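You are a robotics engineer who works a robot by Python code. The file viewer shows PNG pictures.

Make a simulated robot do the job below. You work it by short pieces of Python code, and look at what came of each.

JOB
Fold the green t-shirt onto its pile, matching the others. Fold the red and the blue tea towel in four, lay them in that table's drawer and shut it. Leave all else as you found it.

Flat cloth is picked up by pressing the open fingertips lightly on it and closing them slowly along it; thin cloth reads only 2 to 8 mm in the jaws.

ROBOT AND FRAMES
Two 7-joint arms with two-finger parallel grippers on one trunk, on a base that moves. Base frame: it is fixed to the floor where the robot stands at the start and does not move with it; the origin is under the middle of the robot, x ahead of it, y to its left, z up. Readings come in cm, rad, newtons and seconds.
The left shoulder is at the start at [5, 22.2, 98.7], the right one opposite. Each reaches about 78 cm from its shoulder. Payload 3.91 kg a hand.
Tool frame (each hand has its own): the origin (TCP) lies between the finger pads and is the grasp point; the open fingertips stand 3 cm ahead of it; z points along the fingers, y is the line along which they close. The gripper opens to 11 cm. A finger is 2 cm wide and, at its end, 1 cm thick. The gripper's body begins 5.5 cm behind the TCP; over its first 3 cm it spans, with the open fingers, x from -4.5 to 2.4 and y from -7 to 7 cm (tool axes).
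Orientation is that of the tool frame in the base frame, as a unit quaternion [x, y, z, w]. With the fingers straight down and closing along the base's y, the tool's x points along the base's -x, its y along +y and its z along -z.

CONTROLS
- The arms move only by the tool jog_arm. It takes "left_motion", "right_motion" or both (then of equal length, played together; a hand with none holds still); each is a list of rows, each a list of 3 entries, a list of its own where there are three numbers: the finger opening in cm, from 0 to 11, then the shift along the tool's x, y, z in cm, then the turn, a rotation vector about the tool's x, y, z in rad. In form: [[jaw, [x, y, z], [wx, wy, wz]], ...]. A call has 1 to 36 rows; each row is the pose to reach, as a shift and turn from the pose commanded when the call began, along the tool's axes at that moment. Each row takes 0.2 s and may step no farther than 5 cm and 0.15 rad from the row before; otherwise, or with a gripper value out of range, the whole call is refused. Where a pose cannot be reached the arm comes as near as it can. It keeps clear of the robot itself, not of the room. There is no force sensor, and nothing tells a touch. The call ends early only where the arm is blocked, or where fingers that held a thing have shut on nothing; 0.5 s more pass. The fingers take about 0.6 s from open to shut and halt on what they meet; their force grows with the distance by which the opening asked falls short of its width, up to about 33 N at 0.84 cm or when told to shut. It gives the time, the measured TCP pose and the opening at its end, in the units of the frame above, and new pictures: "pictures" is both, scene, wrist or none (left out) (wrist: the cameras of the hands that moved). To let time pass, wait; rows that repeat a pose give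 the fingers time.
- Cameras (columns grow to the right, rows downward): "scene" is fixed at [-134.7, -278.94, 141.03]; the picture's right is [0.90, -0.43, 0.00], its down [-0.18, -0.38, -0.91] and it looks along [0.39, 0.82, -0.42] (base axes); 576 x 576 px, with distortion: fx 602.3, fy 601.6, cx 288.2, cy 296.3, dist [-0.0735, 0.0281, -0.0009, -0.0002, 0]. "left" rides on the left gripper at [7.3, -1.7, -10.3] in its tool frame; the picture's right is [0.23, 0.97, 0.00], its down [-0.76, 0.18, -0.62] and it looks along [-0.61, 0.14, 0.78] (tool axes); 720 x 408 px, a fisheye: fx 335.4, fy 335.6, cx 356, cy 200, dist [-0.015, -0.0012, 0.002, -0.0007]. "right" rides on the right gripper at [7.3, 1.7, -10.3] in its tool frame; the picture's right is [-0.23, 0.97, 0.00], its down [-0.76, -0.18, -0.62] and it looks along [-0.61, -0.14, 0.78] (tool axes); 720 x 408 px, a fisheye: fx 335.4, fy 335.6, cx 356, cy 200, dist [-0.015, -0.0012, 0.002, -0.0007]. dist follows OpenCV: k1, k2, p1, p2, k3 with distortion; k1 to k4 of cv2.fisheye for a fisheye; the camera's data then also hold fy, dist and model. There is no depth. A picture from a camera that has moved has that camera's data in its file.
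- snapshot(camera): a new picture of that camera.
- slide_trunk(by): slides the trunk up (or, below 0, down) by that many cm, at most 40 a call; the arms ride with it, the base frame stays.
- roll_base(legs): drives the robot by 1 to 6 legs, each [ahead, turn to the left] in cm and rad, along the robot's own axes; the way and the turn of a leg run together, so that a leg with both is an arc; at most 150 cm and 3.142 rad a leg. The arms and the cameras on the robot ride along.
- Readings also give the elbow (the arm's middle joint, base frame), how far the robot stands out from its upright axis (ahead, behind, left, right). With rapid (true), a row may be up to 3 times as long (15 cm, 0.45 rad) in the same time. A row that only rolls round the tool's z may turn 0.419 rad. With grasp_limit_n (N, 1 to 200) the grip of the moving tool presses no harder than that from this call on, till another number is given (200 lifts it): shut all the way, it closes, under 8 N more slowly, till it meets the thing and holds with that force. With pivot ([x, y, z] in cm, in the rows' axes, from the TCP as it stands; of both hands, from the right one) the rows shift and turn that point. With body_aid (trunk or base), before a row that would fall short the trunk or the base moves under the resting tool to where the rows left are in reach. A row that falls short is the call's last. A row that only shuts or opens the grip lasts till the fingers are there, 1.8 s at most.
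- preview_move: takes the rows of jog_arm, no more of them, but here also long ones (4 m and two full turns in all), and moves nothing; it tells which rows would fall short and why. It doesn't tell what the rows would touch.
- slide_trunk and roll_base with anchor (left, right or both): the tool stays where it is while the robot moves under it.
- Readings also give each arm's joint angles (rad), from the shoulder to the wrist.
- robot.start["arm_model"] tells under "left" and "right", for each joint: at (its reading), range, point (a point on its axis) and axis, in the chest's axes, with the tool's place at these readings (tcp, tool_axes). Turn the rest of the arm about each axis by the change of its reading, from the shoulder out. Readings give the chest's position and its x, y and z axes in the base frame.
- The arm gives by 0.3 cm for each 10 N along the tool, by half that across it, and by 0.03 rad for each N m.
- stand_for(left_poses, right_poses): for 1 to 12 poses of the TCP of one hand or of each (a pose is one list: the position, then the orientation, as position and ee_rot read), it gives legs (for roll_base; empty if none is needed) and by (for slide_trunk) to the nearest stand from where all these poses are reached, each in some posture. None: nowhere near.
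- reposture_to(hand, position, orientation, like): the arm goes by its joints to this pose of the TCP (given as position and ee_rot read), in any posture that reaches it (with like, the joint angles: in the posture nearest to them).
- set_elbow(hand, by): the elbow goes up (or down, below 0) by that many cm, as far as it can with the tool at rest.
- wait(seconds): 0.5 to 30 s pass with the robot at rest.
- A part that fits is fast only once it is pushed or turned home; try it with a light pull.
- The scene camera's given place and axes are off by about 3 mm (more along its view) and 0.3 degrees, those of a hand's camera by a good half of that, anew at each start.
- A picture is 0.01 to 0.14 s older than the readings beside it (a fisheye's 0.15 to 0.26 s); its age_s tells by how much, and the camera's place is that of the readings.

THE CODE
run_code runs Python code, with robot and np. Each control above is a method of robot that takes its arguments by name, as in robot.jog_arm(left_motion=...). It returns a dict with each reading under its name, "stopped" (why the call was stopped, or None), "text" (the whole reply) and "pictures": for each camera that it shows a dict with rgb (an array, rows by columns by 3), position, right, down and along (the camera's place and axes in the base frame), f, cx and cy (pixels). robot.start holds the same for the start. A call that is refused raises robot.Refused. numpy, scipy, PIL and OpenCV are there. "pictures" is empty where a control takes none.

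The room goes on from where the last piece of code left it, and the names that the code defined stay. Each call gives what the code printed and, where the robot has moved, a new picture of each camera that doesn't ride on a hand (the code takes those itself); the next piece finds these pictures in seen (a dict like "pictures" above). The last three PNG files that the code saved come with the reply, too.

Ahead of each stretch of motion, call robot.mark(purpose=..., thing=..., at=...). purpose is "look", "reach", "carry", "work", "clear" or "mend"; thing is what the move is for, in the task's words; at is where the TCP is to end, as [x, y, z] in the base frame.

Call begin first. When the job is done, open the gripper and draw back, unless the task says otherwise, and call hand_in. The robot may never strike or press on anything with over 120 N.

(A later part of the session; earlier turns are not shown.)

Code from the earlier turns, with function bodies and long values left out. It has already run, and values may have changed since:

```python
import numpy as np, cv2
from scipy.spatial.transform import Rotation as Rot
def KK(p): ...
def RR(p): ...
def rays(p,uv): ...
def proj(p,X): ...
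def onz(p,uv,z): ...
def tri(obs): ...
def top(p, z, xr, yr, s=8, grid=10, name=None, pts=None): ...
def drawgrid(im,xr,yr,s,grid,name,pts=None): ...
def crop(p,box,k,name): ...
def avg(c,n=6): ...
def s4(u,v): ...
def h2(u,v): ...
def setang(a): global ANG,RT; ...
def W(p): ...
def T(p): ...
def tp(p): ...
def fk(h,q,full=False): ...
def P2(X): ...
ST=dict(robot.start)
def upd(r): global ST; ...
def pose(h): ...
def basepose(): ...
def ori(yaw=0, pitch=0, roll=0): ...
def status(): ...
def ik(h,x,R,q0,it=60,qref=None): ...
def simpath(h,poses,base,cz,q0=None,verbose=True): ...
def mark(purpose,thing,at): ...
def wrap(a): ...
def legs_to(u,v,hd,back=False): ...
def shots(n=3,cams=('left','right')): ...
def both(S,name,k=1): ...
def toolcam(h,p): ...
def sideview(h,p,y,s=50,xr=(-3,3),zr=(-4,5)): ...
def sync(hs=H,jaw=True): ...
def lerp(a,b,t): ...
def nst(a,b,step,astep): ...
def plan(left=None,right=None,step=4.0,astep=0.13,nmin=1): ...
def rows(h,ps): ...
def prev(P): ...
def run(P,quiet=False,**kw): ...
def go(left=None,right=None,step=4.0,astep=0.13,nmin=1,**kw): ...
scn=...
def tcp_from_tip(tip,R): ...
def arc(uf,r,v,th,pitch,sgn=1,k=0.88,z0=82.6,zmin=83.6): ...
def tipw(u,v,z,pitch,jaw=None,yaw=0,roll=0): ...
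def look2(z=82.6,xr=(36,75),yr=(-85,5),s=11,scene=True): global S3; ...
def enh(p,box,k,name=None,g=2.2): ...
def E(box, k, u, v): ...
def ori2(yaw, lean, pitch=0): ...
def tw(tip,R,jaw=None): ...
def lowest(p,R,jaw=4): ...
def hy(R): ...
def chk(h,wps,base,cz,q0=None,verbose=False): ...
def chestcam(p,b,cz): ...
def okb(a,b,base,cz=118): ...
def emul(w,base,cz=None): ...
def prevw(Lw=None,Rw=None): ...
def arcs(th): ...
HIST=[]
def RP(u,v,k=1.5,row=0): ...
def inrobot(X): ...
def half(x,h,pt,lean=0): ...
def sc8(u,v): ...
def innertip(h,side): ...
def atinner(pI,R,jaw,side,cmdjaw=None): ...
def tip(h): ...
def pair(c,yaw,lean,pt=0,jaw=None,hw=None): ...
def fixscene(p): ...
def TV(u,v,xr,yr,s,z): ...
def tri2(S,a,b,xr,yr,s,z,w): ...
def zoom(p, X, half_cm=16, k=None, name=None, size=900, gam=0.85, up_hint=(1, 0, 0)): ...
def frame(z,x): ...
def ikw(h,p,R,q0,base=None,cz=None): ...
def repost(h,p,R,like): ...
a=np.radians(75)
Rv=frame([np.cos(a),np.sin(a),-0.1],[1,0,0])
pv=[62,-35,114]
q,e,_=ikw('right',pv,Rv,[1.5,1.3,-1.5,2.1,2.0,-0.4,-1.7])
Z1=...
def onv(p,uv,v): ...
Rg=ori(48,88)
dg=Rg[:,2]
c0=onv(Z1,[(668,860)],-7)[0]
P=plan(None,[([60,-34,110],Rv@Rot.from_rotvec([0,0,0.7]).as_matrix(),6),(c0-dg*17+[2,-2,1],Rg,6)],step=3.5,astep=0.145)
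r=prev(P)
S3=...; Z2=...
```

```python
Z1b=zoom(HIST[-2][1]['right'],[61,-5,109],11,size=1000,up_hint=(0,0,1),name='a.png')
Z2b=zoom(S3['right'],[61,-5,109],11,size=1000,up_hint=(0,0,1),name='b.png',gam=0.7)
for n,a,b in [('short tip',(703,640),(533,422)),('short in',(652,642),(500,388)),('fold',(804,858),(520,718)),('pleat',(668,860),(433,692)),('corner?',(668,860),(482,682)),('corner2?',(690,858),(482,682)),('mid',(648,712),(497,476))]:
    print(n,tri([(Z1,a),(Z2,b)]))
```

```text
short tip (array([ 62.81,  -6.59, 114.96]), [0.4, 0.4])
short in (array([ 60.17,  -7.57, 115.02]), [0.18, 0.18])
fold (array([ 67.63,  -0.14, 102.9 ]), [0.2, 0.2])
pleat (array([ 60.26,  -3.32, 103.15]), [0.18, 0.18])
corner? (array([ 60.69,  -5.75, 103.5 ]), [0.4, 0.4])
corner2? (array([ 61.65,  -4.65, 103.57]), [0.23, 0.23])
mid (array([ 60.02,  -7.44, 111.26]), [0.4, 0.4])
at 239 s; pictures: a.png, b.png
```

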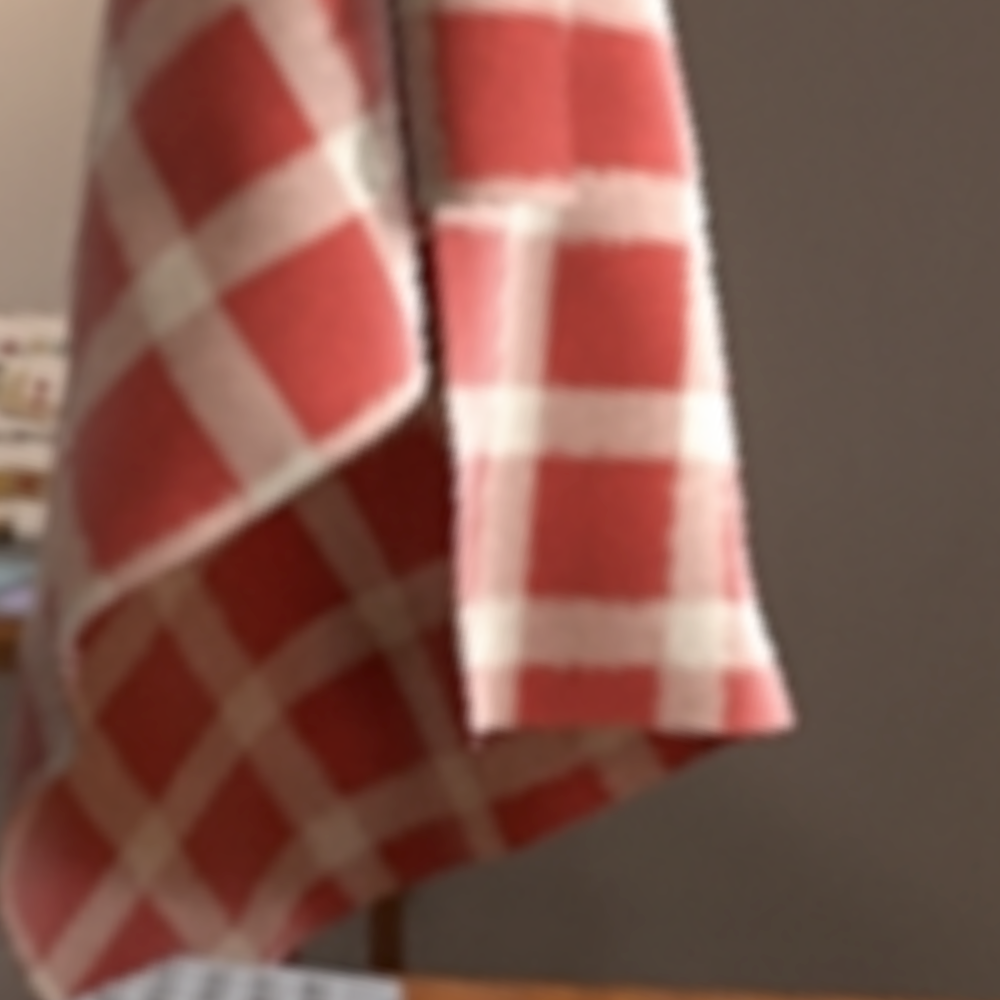

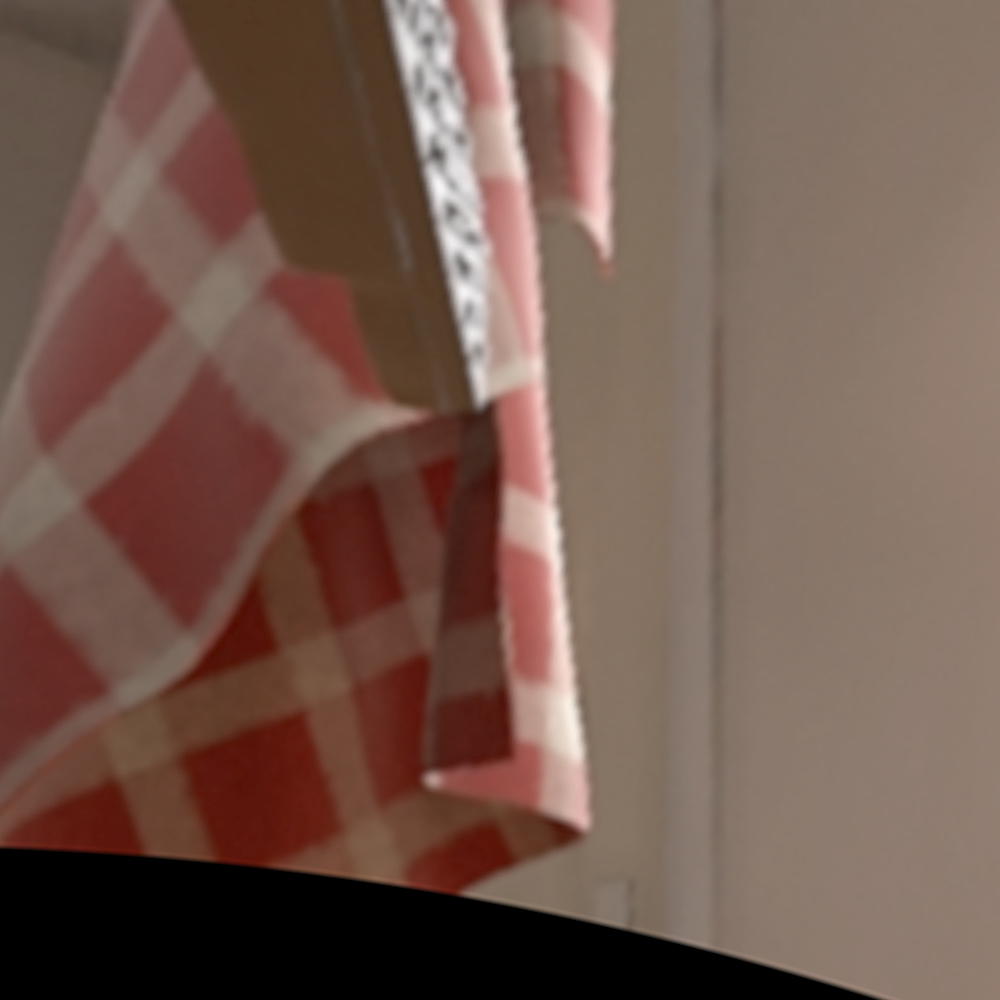

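```python
Rg=ori(85,86); g=np.array([60.6,-3.3,104.8])
P=plan(None,[tw(g-Rg[:,2]*9,Rg,4.5)],step=3,astep=0.12); r=prev(P)
if 'every row' in r['text']:
    run(P); status()
    S3=shots(4); both(S3,'a.png',1.5); Z3=zoom(S3['right'],[60.6,-5,105],8,size=900,up_hint=(0,0,1),name='b.png',gam=0.7)
    print(proj(Z3,[[60.7,-5.75,103.5],[60.26,-3.32,103.15]]))
```

```text
6 rows; every row is in reach
err {'right': array([ 0.07, -0.03, -0.08])} open [4.51] cz 118.32
t 240.6 base [ 18.22 -28.63   2.88] chest z 118.32 stopped None
left [ 54.43  -0.43 149.86] z-axis [ 0.54 -0.54 -0.64] y-axis [0.71 0.71 0.  ] open 0.3 q [ 2.52  0.84 -1.3   1.14  2.13 -1.81 -0.08] elb [ 33.22  15.14 135.8 ]
right [ 59.64 -15.16 105.55] z-axis [ 0.09  0.99 -0.07] y-axis [-1.    0.09  0.  ] open 4.51 q [ 1.22  0.49 -1.53  1.81  2.62 -0.12 -1.38] elb [ 50.39 -61.79 109.1 ]
[[462.99 523.5 ]
 [415.97 568.32]]
at 241 s; pictures: scene, a.png, b.png
```

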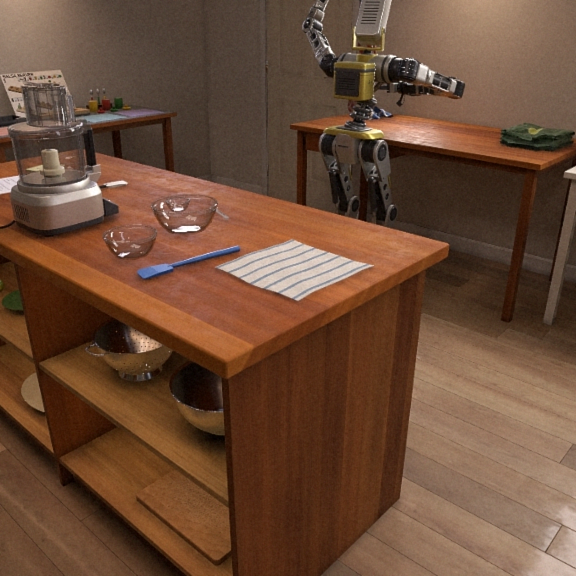

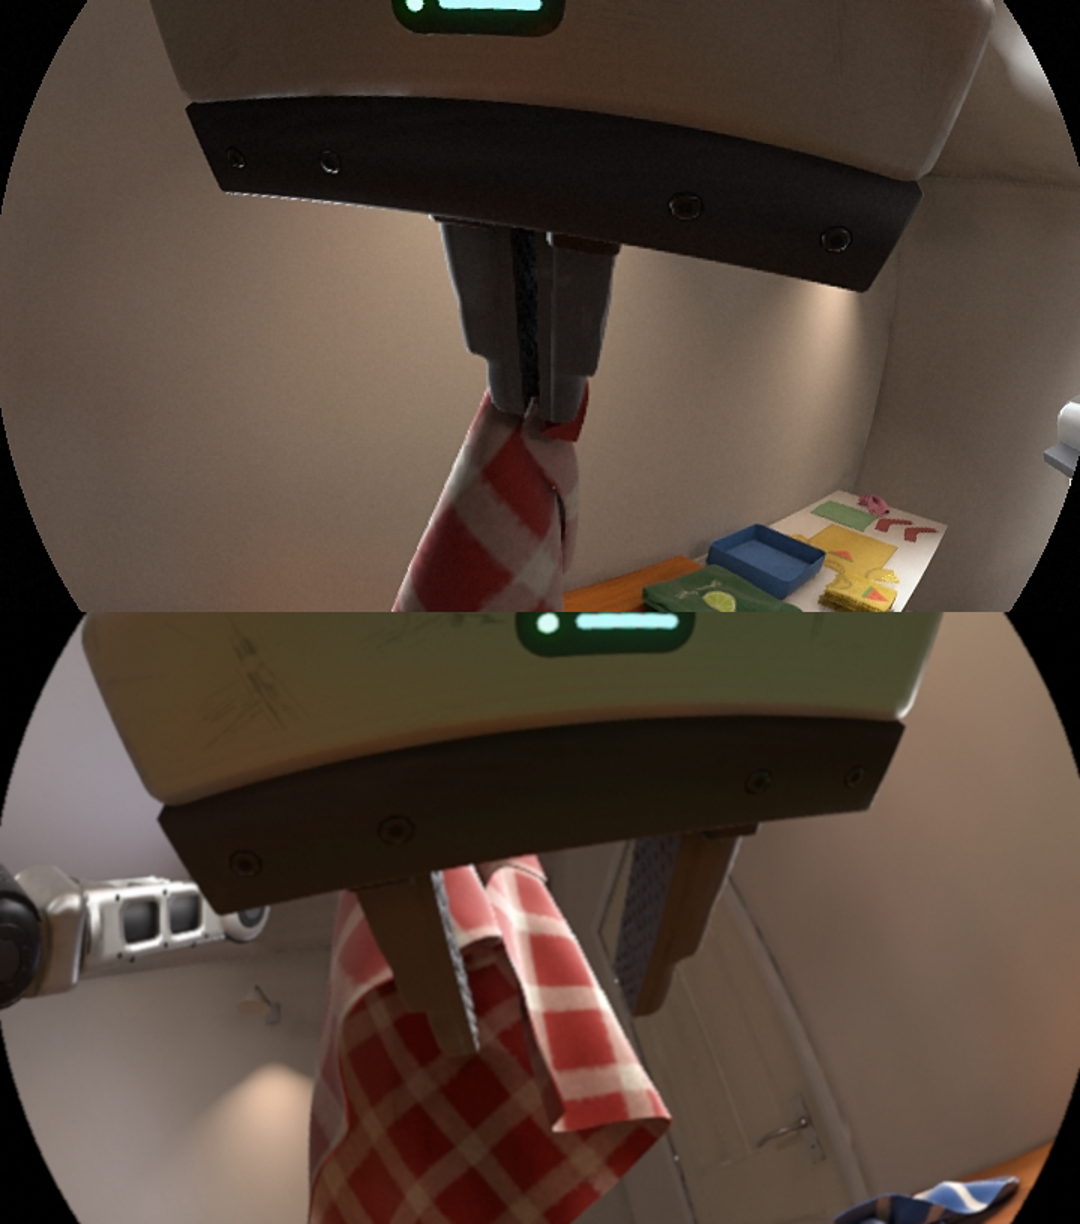

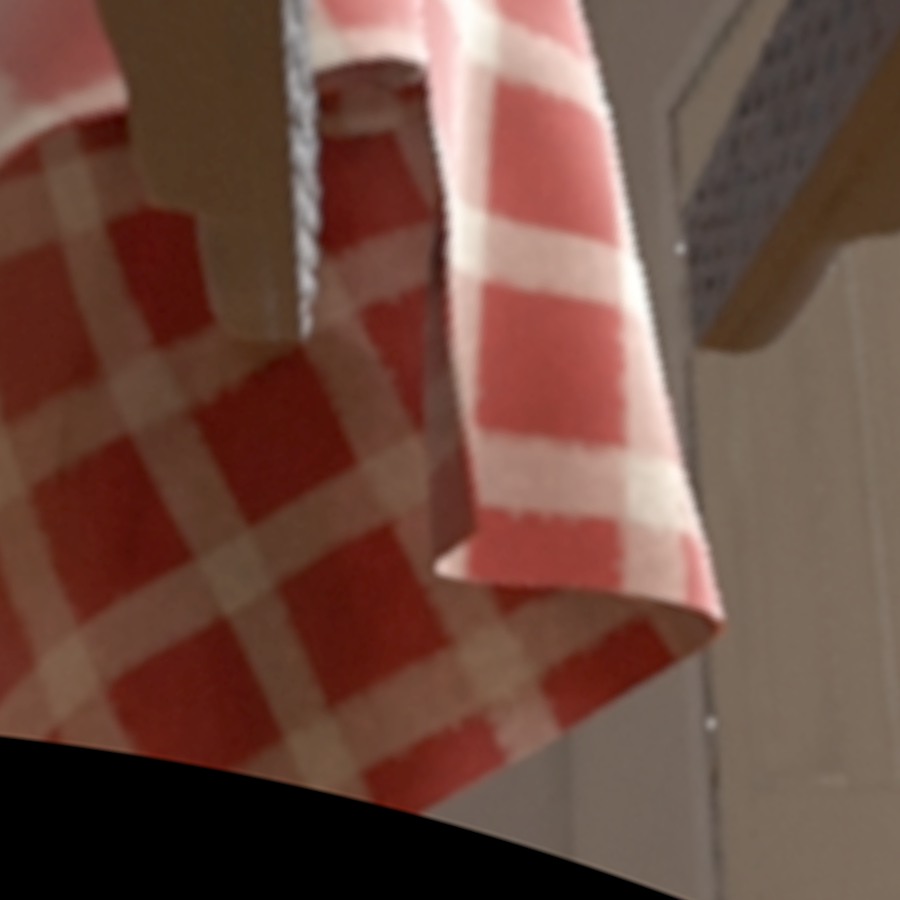

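```python
print(tri([(Z2,(482,682)),(Z3,(476,535))]),tri([(Z2,(433,692)),(Z3,(435,568))]))
g=np.array([60.8,-2.8,104.7])
go(None,[tw(g,Rg,3.6),(None,None,0),(None,None,0)],step=2.3,nmin=[1,4,1])
S3=shots(2); both(S3,'a.png',1.5)
```

```text
(array([ 60.92,  -5.74, 103.24]), [0.08, 0.08]) (array([ 60.69,  -2.87, 103.16]), [0.09, 0.09])
err {'right': array([ 0.13, -0.02, -0.12])} open [0.23] cz 118.29
at 248 s; pictures: scene, a.png
```

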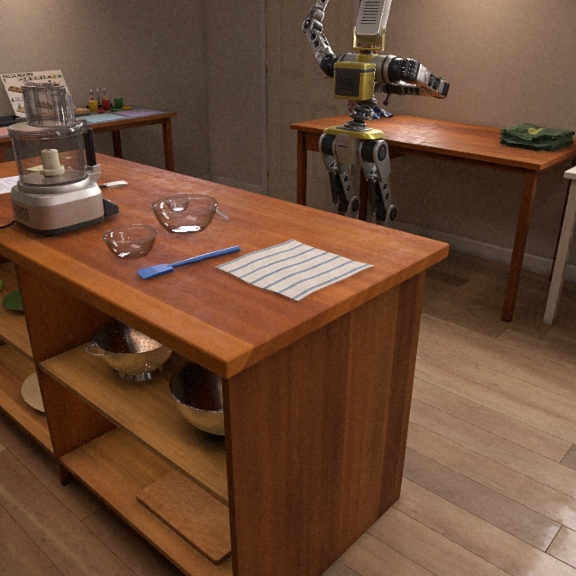

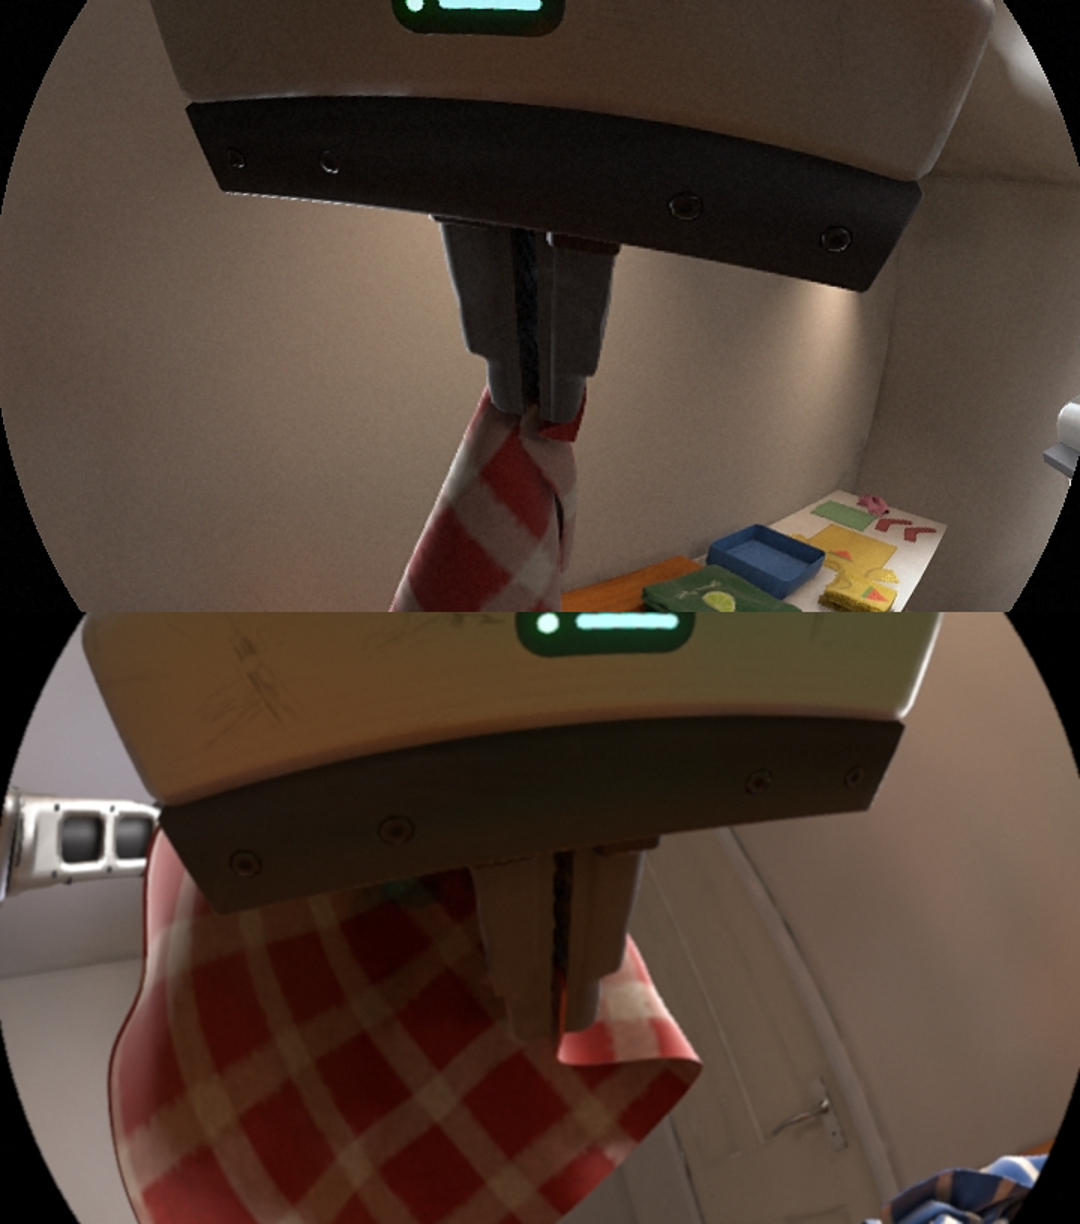

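```python
Lw=[tw([53,1,146],ori2(-42,0,48)),tw([49,5,140],ori2(-42,0,35)),tw([52,0,131],ori2(-65,0,22)),tw([58,-7.5,125],ori2(-90,0,15))]
Rw=[tw([67,-6,106],ori(100,72)),tw([72,-14,112],ori(125,48)),tw([68,-35,121],ori(112,22)),tw([58,-49.5,125],ori(90,10))]
for a,b in zip(Lw,Rw): print(np.linalg.norm((a[0]+2.9*a[1][:,2])-(b[0]+2.9*b[1][:,2])))
P=plan(Lw,Rw,step=3,astep=0.13); r=prev(P)
if 'every row' in r['text']:
    mark('work','red tea towel',Rw[-1][0])
    run(P); status(); S3=shots(2); both(S3,'a.png',1.5); sN=scn(box=(320,10,480,150),k=7)
```

```text
42.95346318982906
40.91454509095757
39.761790704142086
42.0
22 rows; right hand would fall short: row 7, 8, 9, 10 (row 7: the arm is stretched; short by 1.6 cm and 0.087 rad; another posture of the arm reaches the last pose; with body_aid the robot looks for a place from which the rows are in reach)
at 248 s; pictures: scene
```

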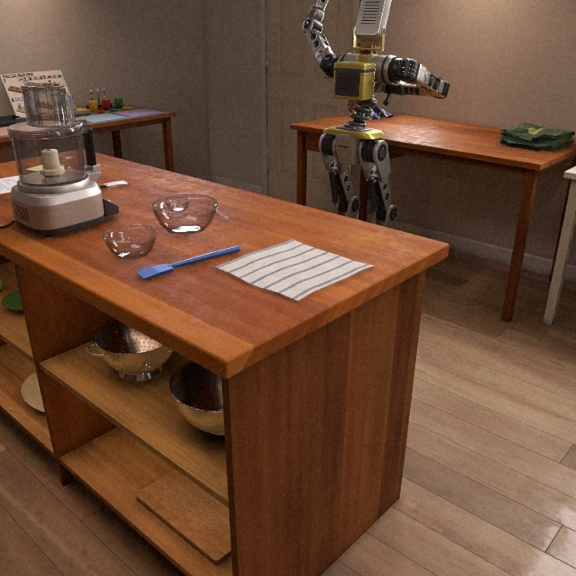

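```python
Lw=[tw([52,-2,146],ori2(-42,0,48)),tw([45,-2,140],ori2(-42,0,35)),tw([50,-3,131],ori2(-65,0,22)),tw([58,-7.5,125],ori2(-90,0,15))]
Rw=[tw([65,-8,106.5],ori(90,72)),tw([68,-20,112],ori(100,50)),tw([65,-38,121],ori(100,25)),tw([58,-49.5,125],ori(90,12))]
for a,b in zip(Lw,Rw): print(np.linalg.norm((a[0]+2.9*a[1][:,2])-(b[0]+2.9*b[1][:,2])))
P=plan(Lw,Rw,step=3,astep=0.13); r=prev(P)
if 'every row' in r['text']:
    mark('work','red tea towel',Rw[-1][0])
    run(P); status(); S3=shots(2); both(S3,'a.png',1.5); sN=scn(box=(320,10,480,150),k=7)
```

```text
42.01487831709144
40.45985664828782
39.370039370059054
42.0
20 rows; every row is in reach
err {'left': array([-0.04,  0.05, -0.03]), 'right': array([-0.17,  0.09,  0.16])} open [0.28, 0.23] cz 118.34
t 252.5 base [ 18.22 -28.63   2.88] chest z 118.34 stopped None
left [ 57.96  -6.7  127.77] z-axis [-0.   -0.26 -0.96] y-axis [ 1. -0. -0.] open 0.28 q [ 2.15  0.8  -1.45  1.5   2.18 -1.91 -0.69] elb [ 39.77  14.48 130.7 ]
right [ 57.83 -50.01 128.  ] z-axis [ 0.    0.2  -0.98] y-axis [-1.    0.01 -0.  ] open 0.23 q [ 2.45  0.87 -1.82  1.59  2.29 -1.83 -0.7 ] elb [ 38.89 -71.53 133.9 ]
at 260 s; pictures: scene, a.png, s.png
```

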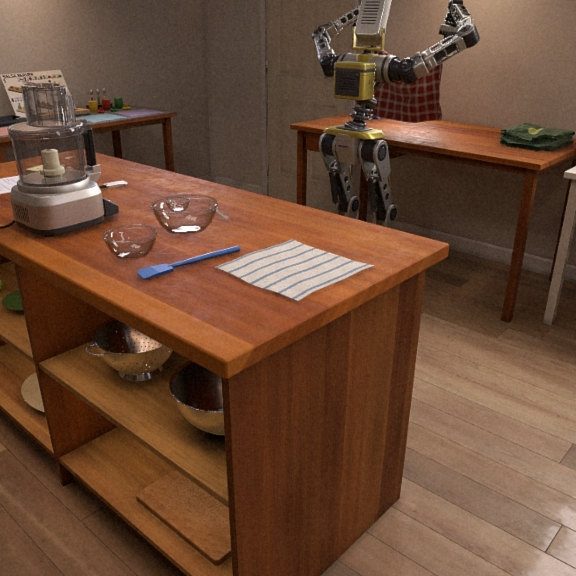

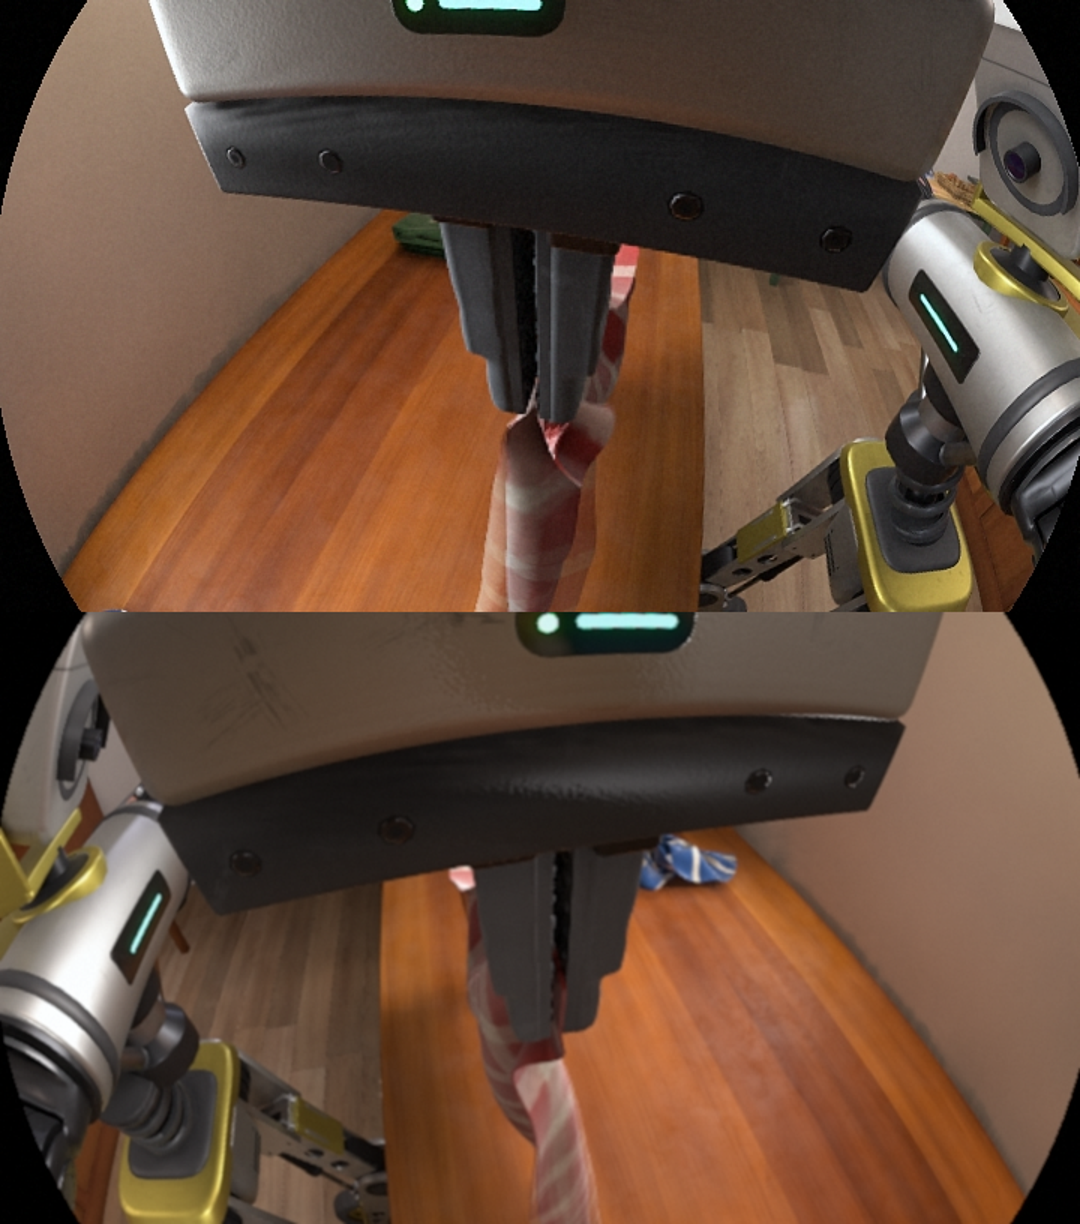

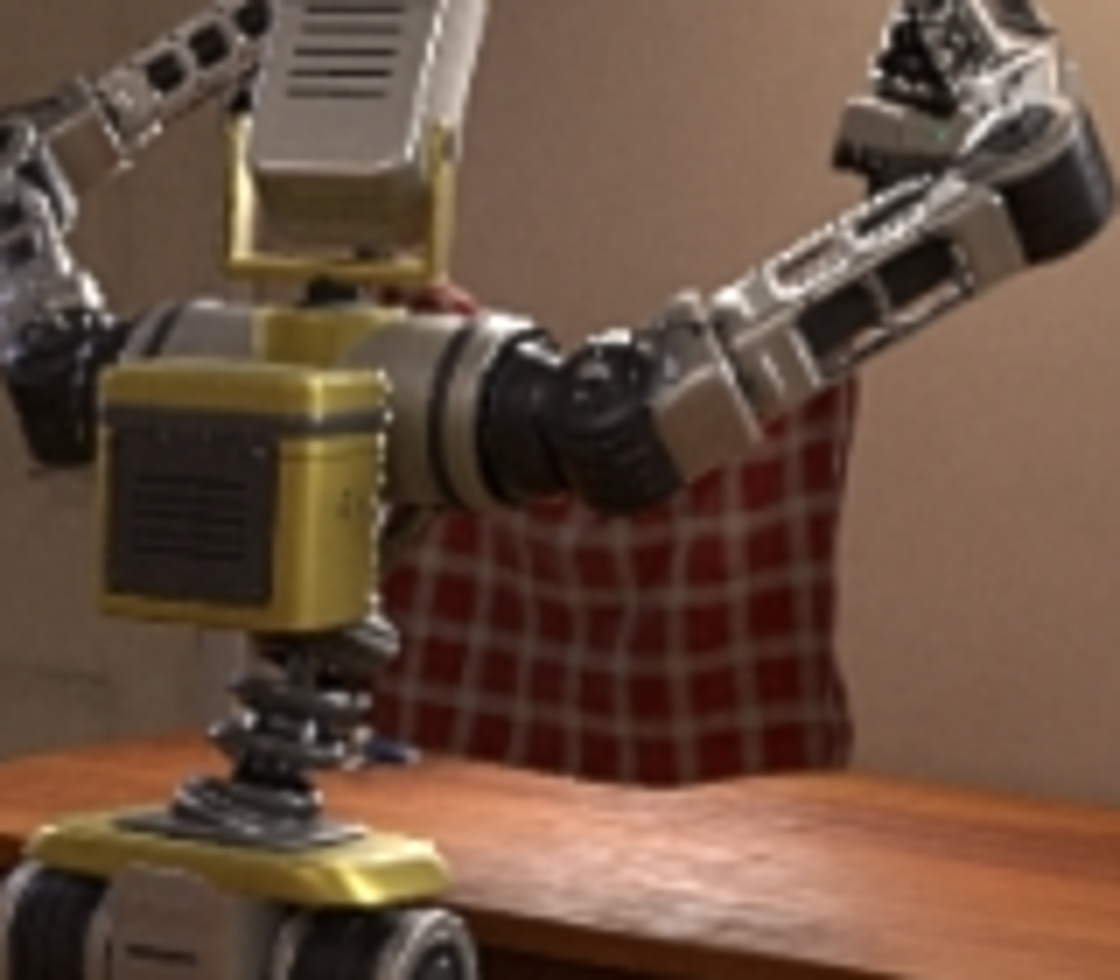

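```python
def front(p,u,vr,zr,s=12,name='b.png',grid=5,gam=0.7):
    vs=np.arange(vr[1],vr[0],-1/s); zs=np.arange(zr[1],zr[0],-1/s); V,Z=np.meshgrid(vs,zs)
    uv=proj(p,np.c_[np.full(V.size,u),V.ravel(),Z.ravel()]).astype(np.float32)
    im=cv2.remap(p['rgb'],uv[:,0].reshape(V.shape),uv[:,1].reshape(V.shape),cv2.INTER_CUBIC); im=(255*(im/255.)**gam).astype(np.uint8)
    return drawgrid(im,zr,vr,s,grid,name)
sN=avg('scene',6); front(fixscene(sN),58,(-62,5),(80,135),15)
S3=shots(3); both(S3,'a.png',1.5)
```

```text
at 260 s; pictures: b.png, a.png
```

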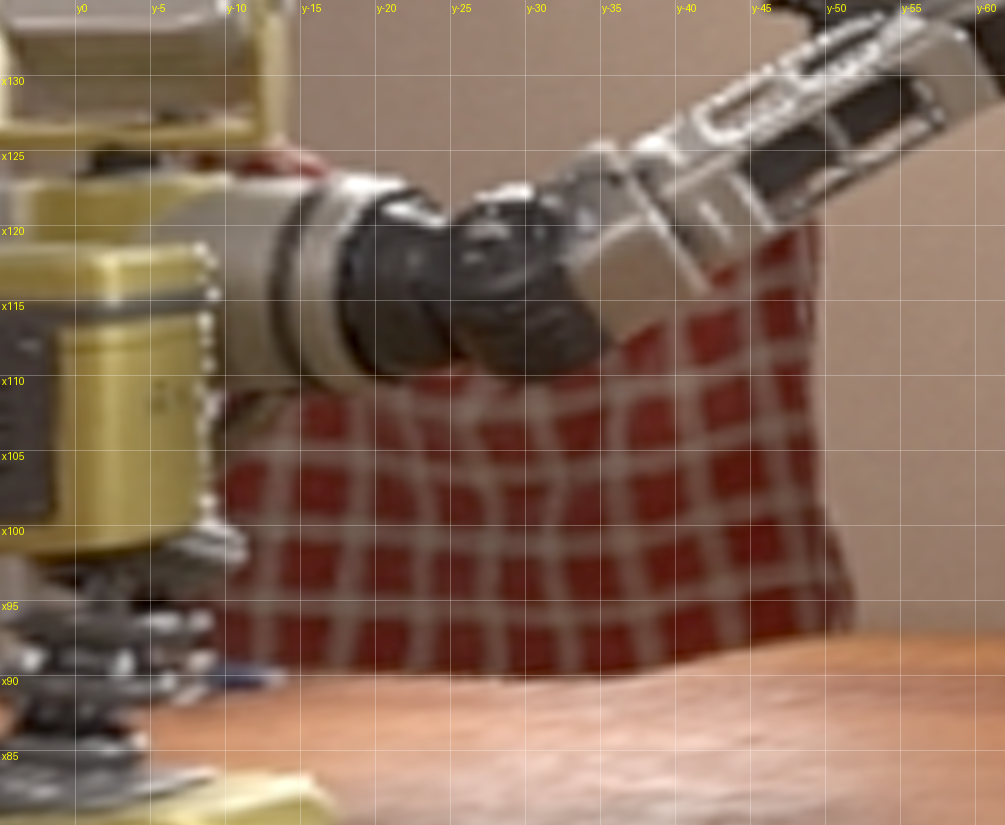

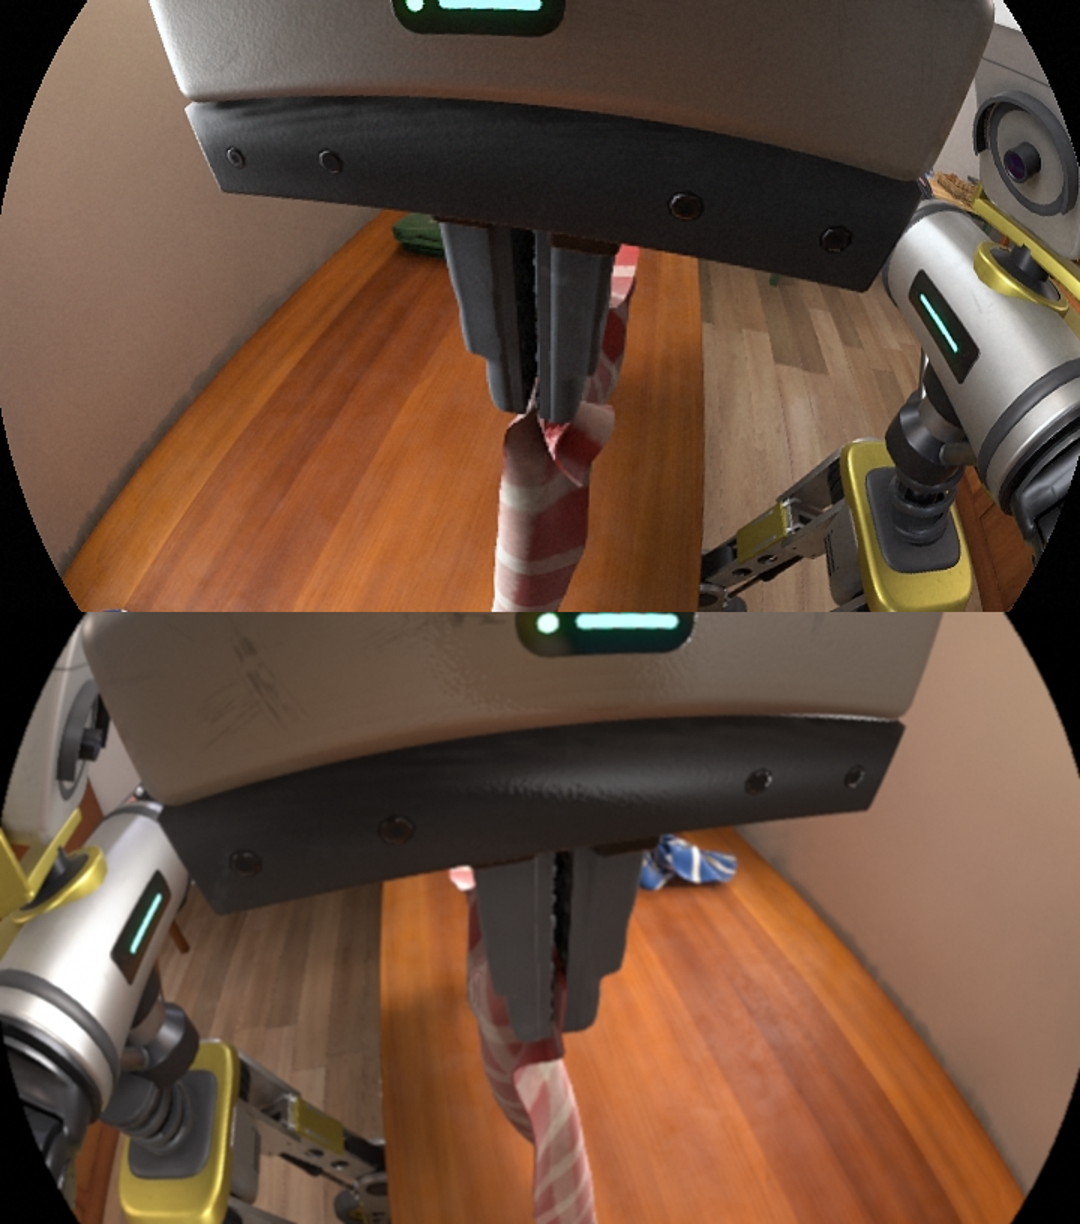

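```python
def two(u,z,lean,vl,vr,pl=10,pr=8,jaw=None,dzl=0,dul=0):
    return tw([u+dul,vl,z+dzl],ori2(-90,lean,pl),jaw),tw([u,vr,z],ori2(90,-lean,pr),jaw)
VL,VR=16,-27.8
A=[two(53,122,-10,5,-38.6),two(45.5,117,-22,VL,VR),two(47,114,-24,VL,VR),two(52,110,-24,VL,VR),two(59,104.5,-20,VL,VR),two(66,99.3,-10,VL,VR,5)]
P=plan([a[0] for a in A],[a[1] for a in A],step=[3,2.5,1.5,2,2,2],astep=0.13); r=prev(P)
if 'every row' in r['text']:
    mark('work','red tea towel',A[-1][1][0])
    run(P); status(); look2(z=82.3,xr=(38,80),yr=(-40,32),s=13,scene=False); sN=scn(box=(290,40,450,160),k=7); HIST.append((dict(ST),S3))
```

```text
28 rows; left hand would fall short: row 9, 10, 11, 12, 13, 14, 15 (row 9: joint 3, 6 at its end (1 is at the shoulder); short by 1.8 cm and 0.035 rad; another posture of the arm reaches the last pose; with body_aid the robot looks for a place from which the rows are in reach)
at 260 s; pictures: scene
```

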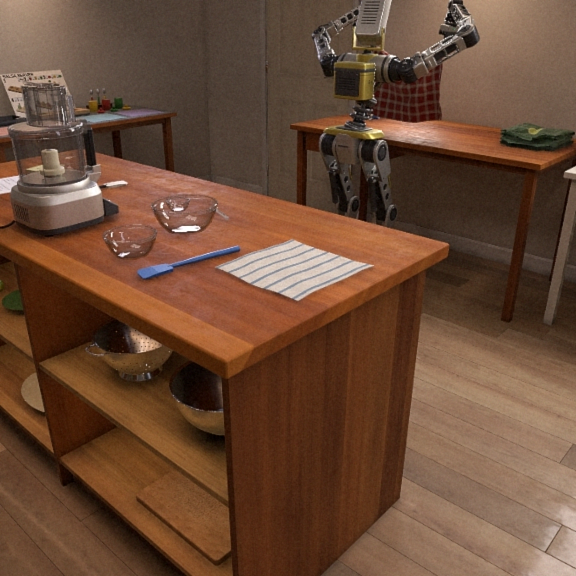

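```python
def two(u,z,ll,lr,vl,vr,pl=3,pr=8,jaw=None,dzl=0,dul=0):
    return tw([u+dul,vl,z+dzl],ori2(-90,ll,pl),jaw),tw([u,vr,z],ori2(90,-lr,pr),jaw)
A=[two(53,122,3,-8,5,-38.6,6),two(45.5,117,3,-18,VL,VR),two(47,114,0,-18,VL,VR),two(52,110,-2,-18,VL,VR),two(59,104.5,-4,-15,VL,VR),two(66,99.3,0,-5,VL,VR)]
P=plan([a[0] for a in A],[a[1] for a in A],step=[3,2.5,1.5,2,2,2],astep=0.13); r=prev(P)
if 'every row' in r['text']:
    mark('work','red tea towel',A[-1][1][0])
    run(P); status(); look2(z=82.3,xr=(38,80),yr=(-40,32),s=13,scene=False); sN=scn(box=(290,40,450,160),k=7); HIST.append((dict(ST),S3))
```

```text
28 rows; left hand would fall short: row 10, 11, 12, 13, 14 (row 10: joint 1, 6 at its end (1 is at the shoulder); short by 2.2 cm and 0.0 rad; another posture of the arm reaches the last pose; with body_aid the robot looks for a place from which the rows are in reach)
at 260 s; pictures: scene
```

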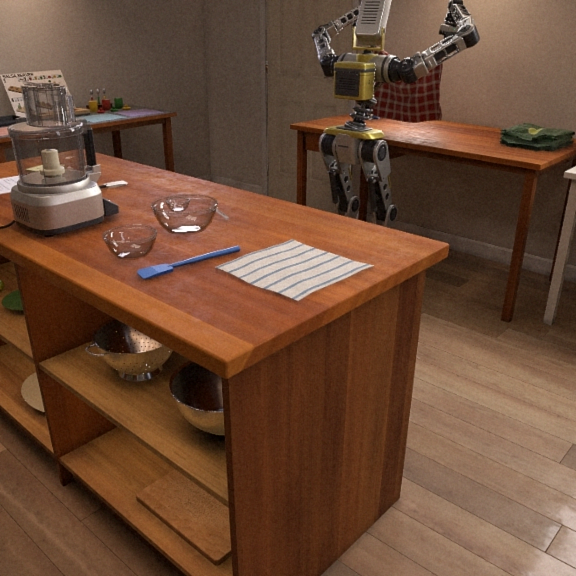

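```python
A=[two(53,122,12,-8,5,-38.6,0),two(46,117,18,-18,VL,VR,-10),two(47.5,114,15,-18,VL,VR,-10),two(52,110,10,-18,VL,VR,-7),two(59,104.5,4,-15,VL,VR,-3),two(66,99.3,3,-5,VL,VR,0)]
P=plan([a[0] for a in A],[a[1] for a in A],step=[3,2.5,1.5,2,2,2],astep=0.13); r=prev(P)
if 'every row' in r['text']:
    mark('work','red tea towel',A[-1][1][0])
    run(P); status(); look2(z=82.3,xr=(38,80),yr=(-40,32),s=13,scene=False); sN=scn(box=(290,40,450,160),k=7); HIST.append((dict(ST),S3))
```

```text
28 rows; left hand would fall short: row 10, 11, 12, 13, 14 (row 10: joint 1, 6 at its end (1 is at the shoulder); short by 1.6 cm and 0.017 rad; another posture of the arm reaches the last pose; with body_aid the robot looks for a place from which the rows are in reach)
at 260 s; pictures: scene
```

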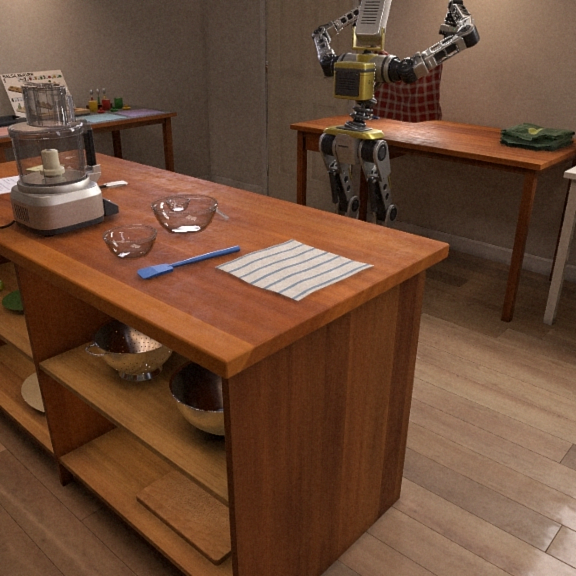

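```python
VL,VR=14,-29.8
for u0 in(50,52,54):
    A=[two(56,122,8,-5,4,-39.6,0),two(u0,117,8,-12,VL,VR,-3),two(u0+1.5,114,6,-15,VL,VR,-3),two(u0+6,110,3,-15,VL,VR,-3),two(u0+13,104.5,3,-10,VL,VR,-3),two(u0+20,99.3,5,0,VL,VR,-3)]
    P=plan([a[0] for a in A],[a[1] for a in A],step=[3,2.5,1.5,2,2,2],astep=0.13); r=prev(P)
    if 'every row' in r['text']: break
print(u0)
if 'every row' in r['text']:
    mark('work','red tea towel',A[-1][1][0])
    run(P); status(); look2(z=82.3,xr=(38,84),yr=(-40,32),s=13,scene=False); sN=scn(box=(290,40,450,160),k=7); HIST.append((dict(ST),S3))
```

```text
27 rows; every row is in reach
50
err {'left': array([-0.08,  0.08,  0.08]), 'right': array([-0.02, -0.09,  0.02])} open [0.28, 0.23] cz 118.28
t 266.0 base [ 18.22 -28.63   2.88] chest z 118.28 stopped None
left [ 69.66  13.93 102.27] z-axis [ 0.09  0.06 -0.99] y-axis [ 1.   -0.    0.09] open 0.28 q [ 1.95  0.92 -2.09  1.25  1.78 -1.36 -1.34] elb [ 39.64  17.04 124.5 ]
right [ 69.98 -30.3  102.19] z-axis [-0.    0.13 -0.99] y-axis [-1.  0.  0.] open 0.23 q [ 1.92  0.24 -2.04  1.29  2.09 -1.21 -0.63] elb [ 52.41 -54.83 127.3 ]
at 266 s; pictures: scene, a.png, b.png, s.png
```

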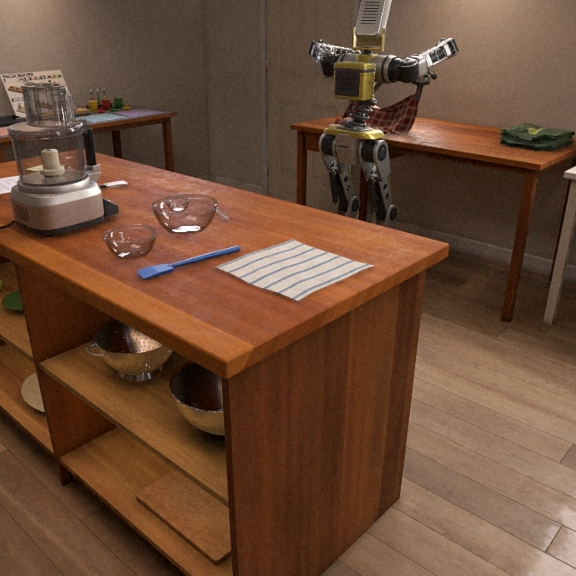

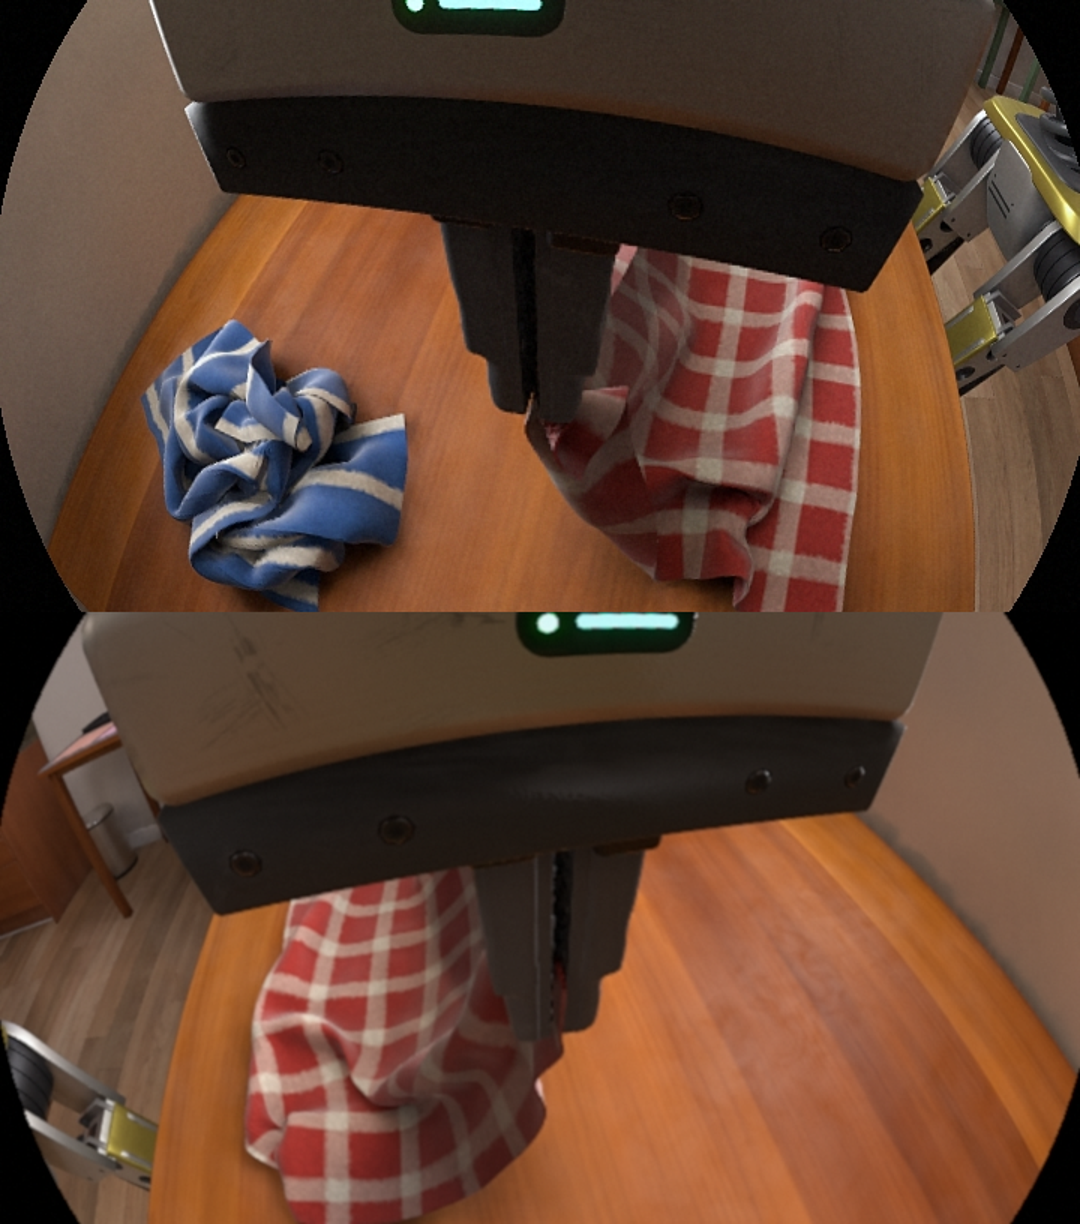

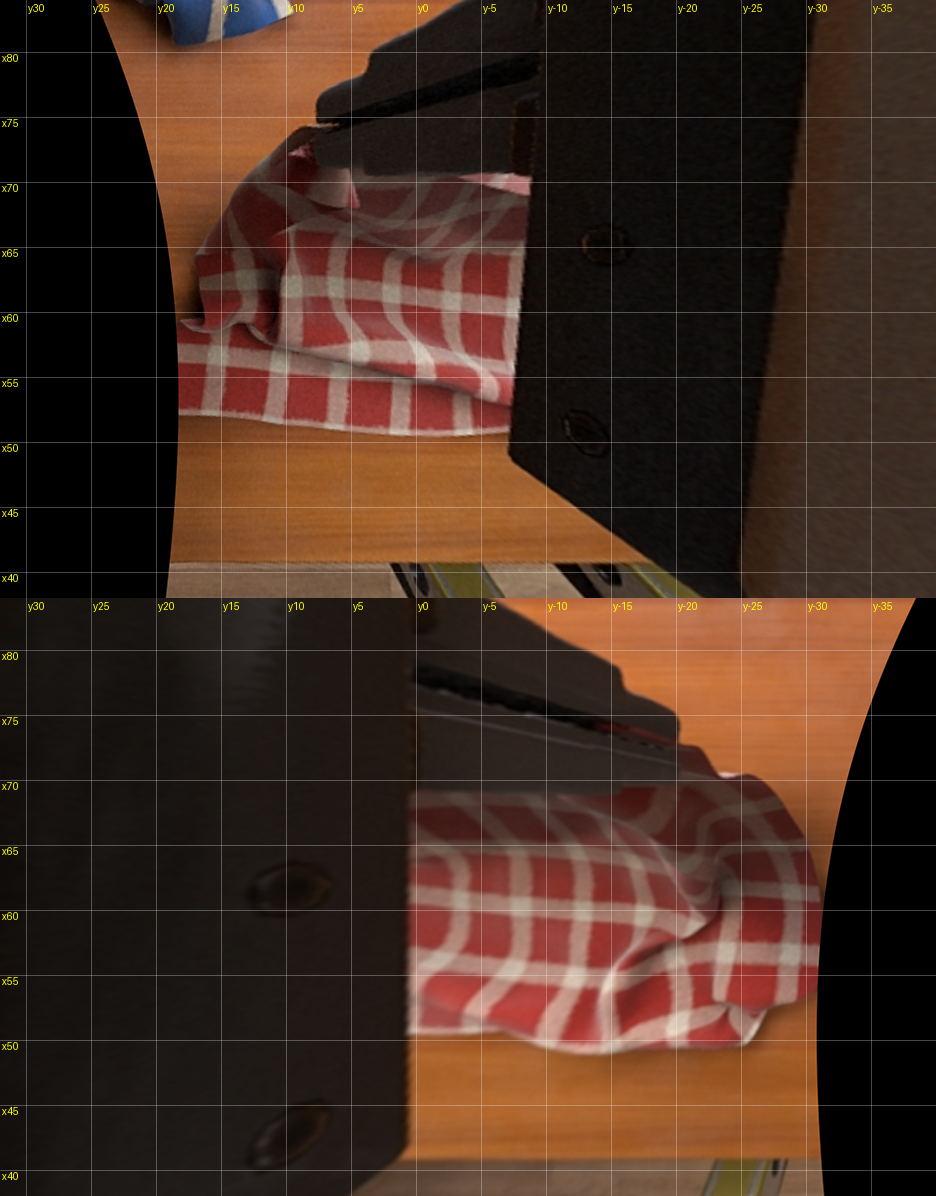

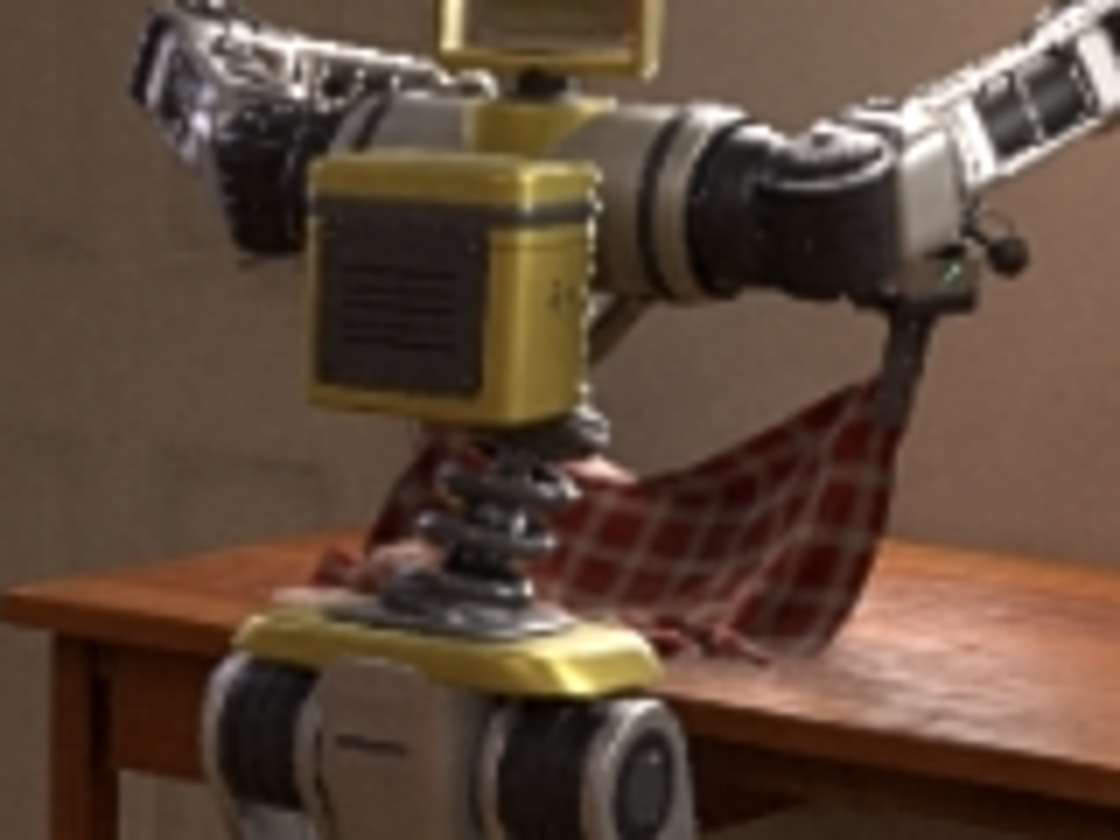

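```python
VL,VR=15,-31
A=[two(61,109,5,-8,VL,VR,-3),two(50,119.5,8,-10,VL,VR,-3)]
P=plan([a[0] for a in A],[a[1] for a in A],step=2.6,astep=0.13); r=prev(P)
if 'every row' in r['text']:
    mark('mend','red tea towel',A[-1][1][0])
    run(P); S3=shots(2); both(S3,'a.png',1.5); sN=avg('scene',6); front(fixscene(sN),50,(-45,30),(80,135),13)
```

```text
12 rows; every row is in reach
err {'left': array([-0.04,  0.08,  0.05]), 'right': array([-0.05,  0.03,  0.07])} open [0.28, 0.23] cz 118.27
at 273 s; pictures: scene, a.png, b.png
```

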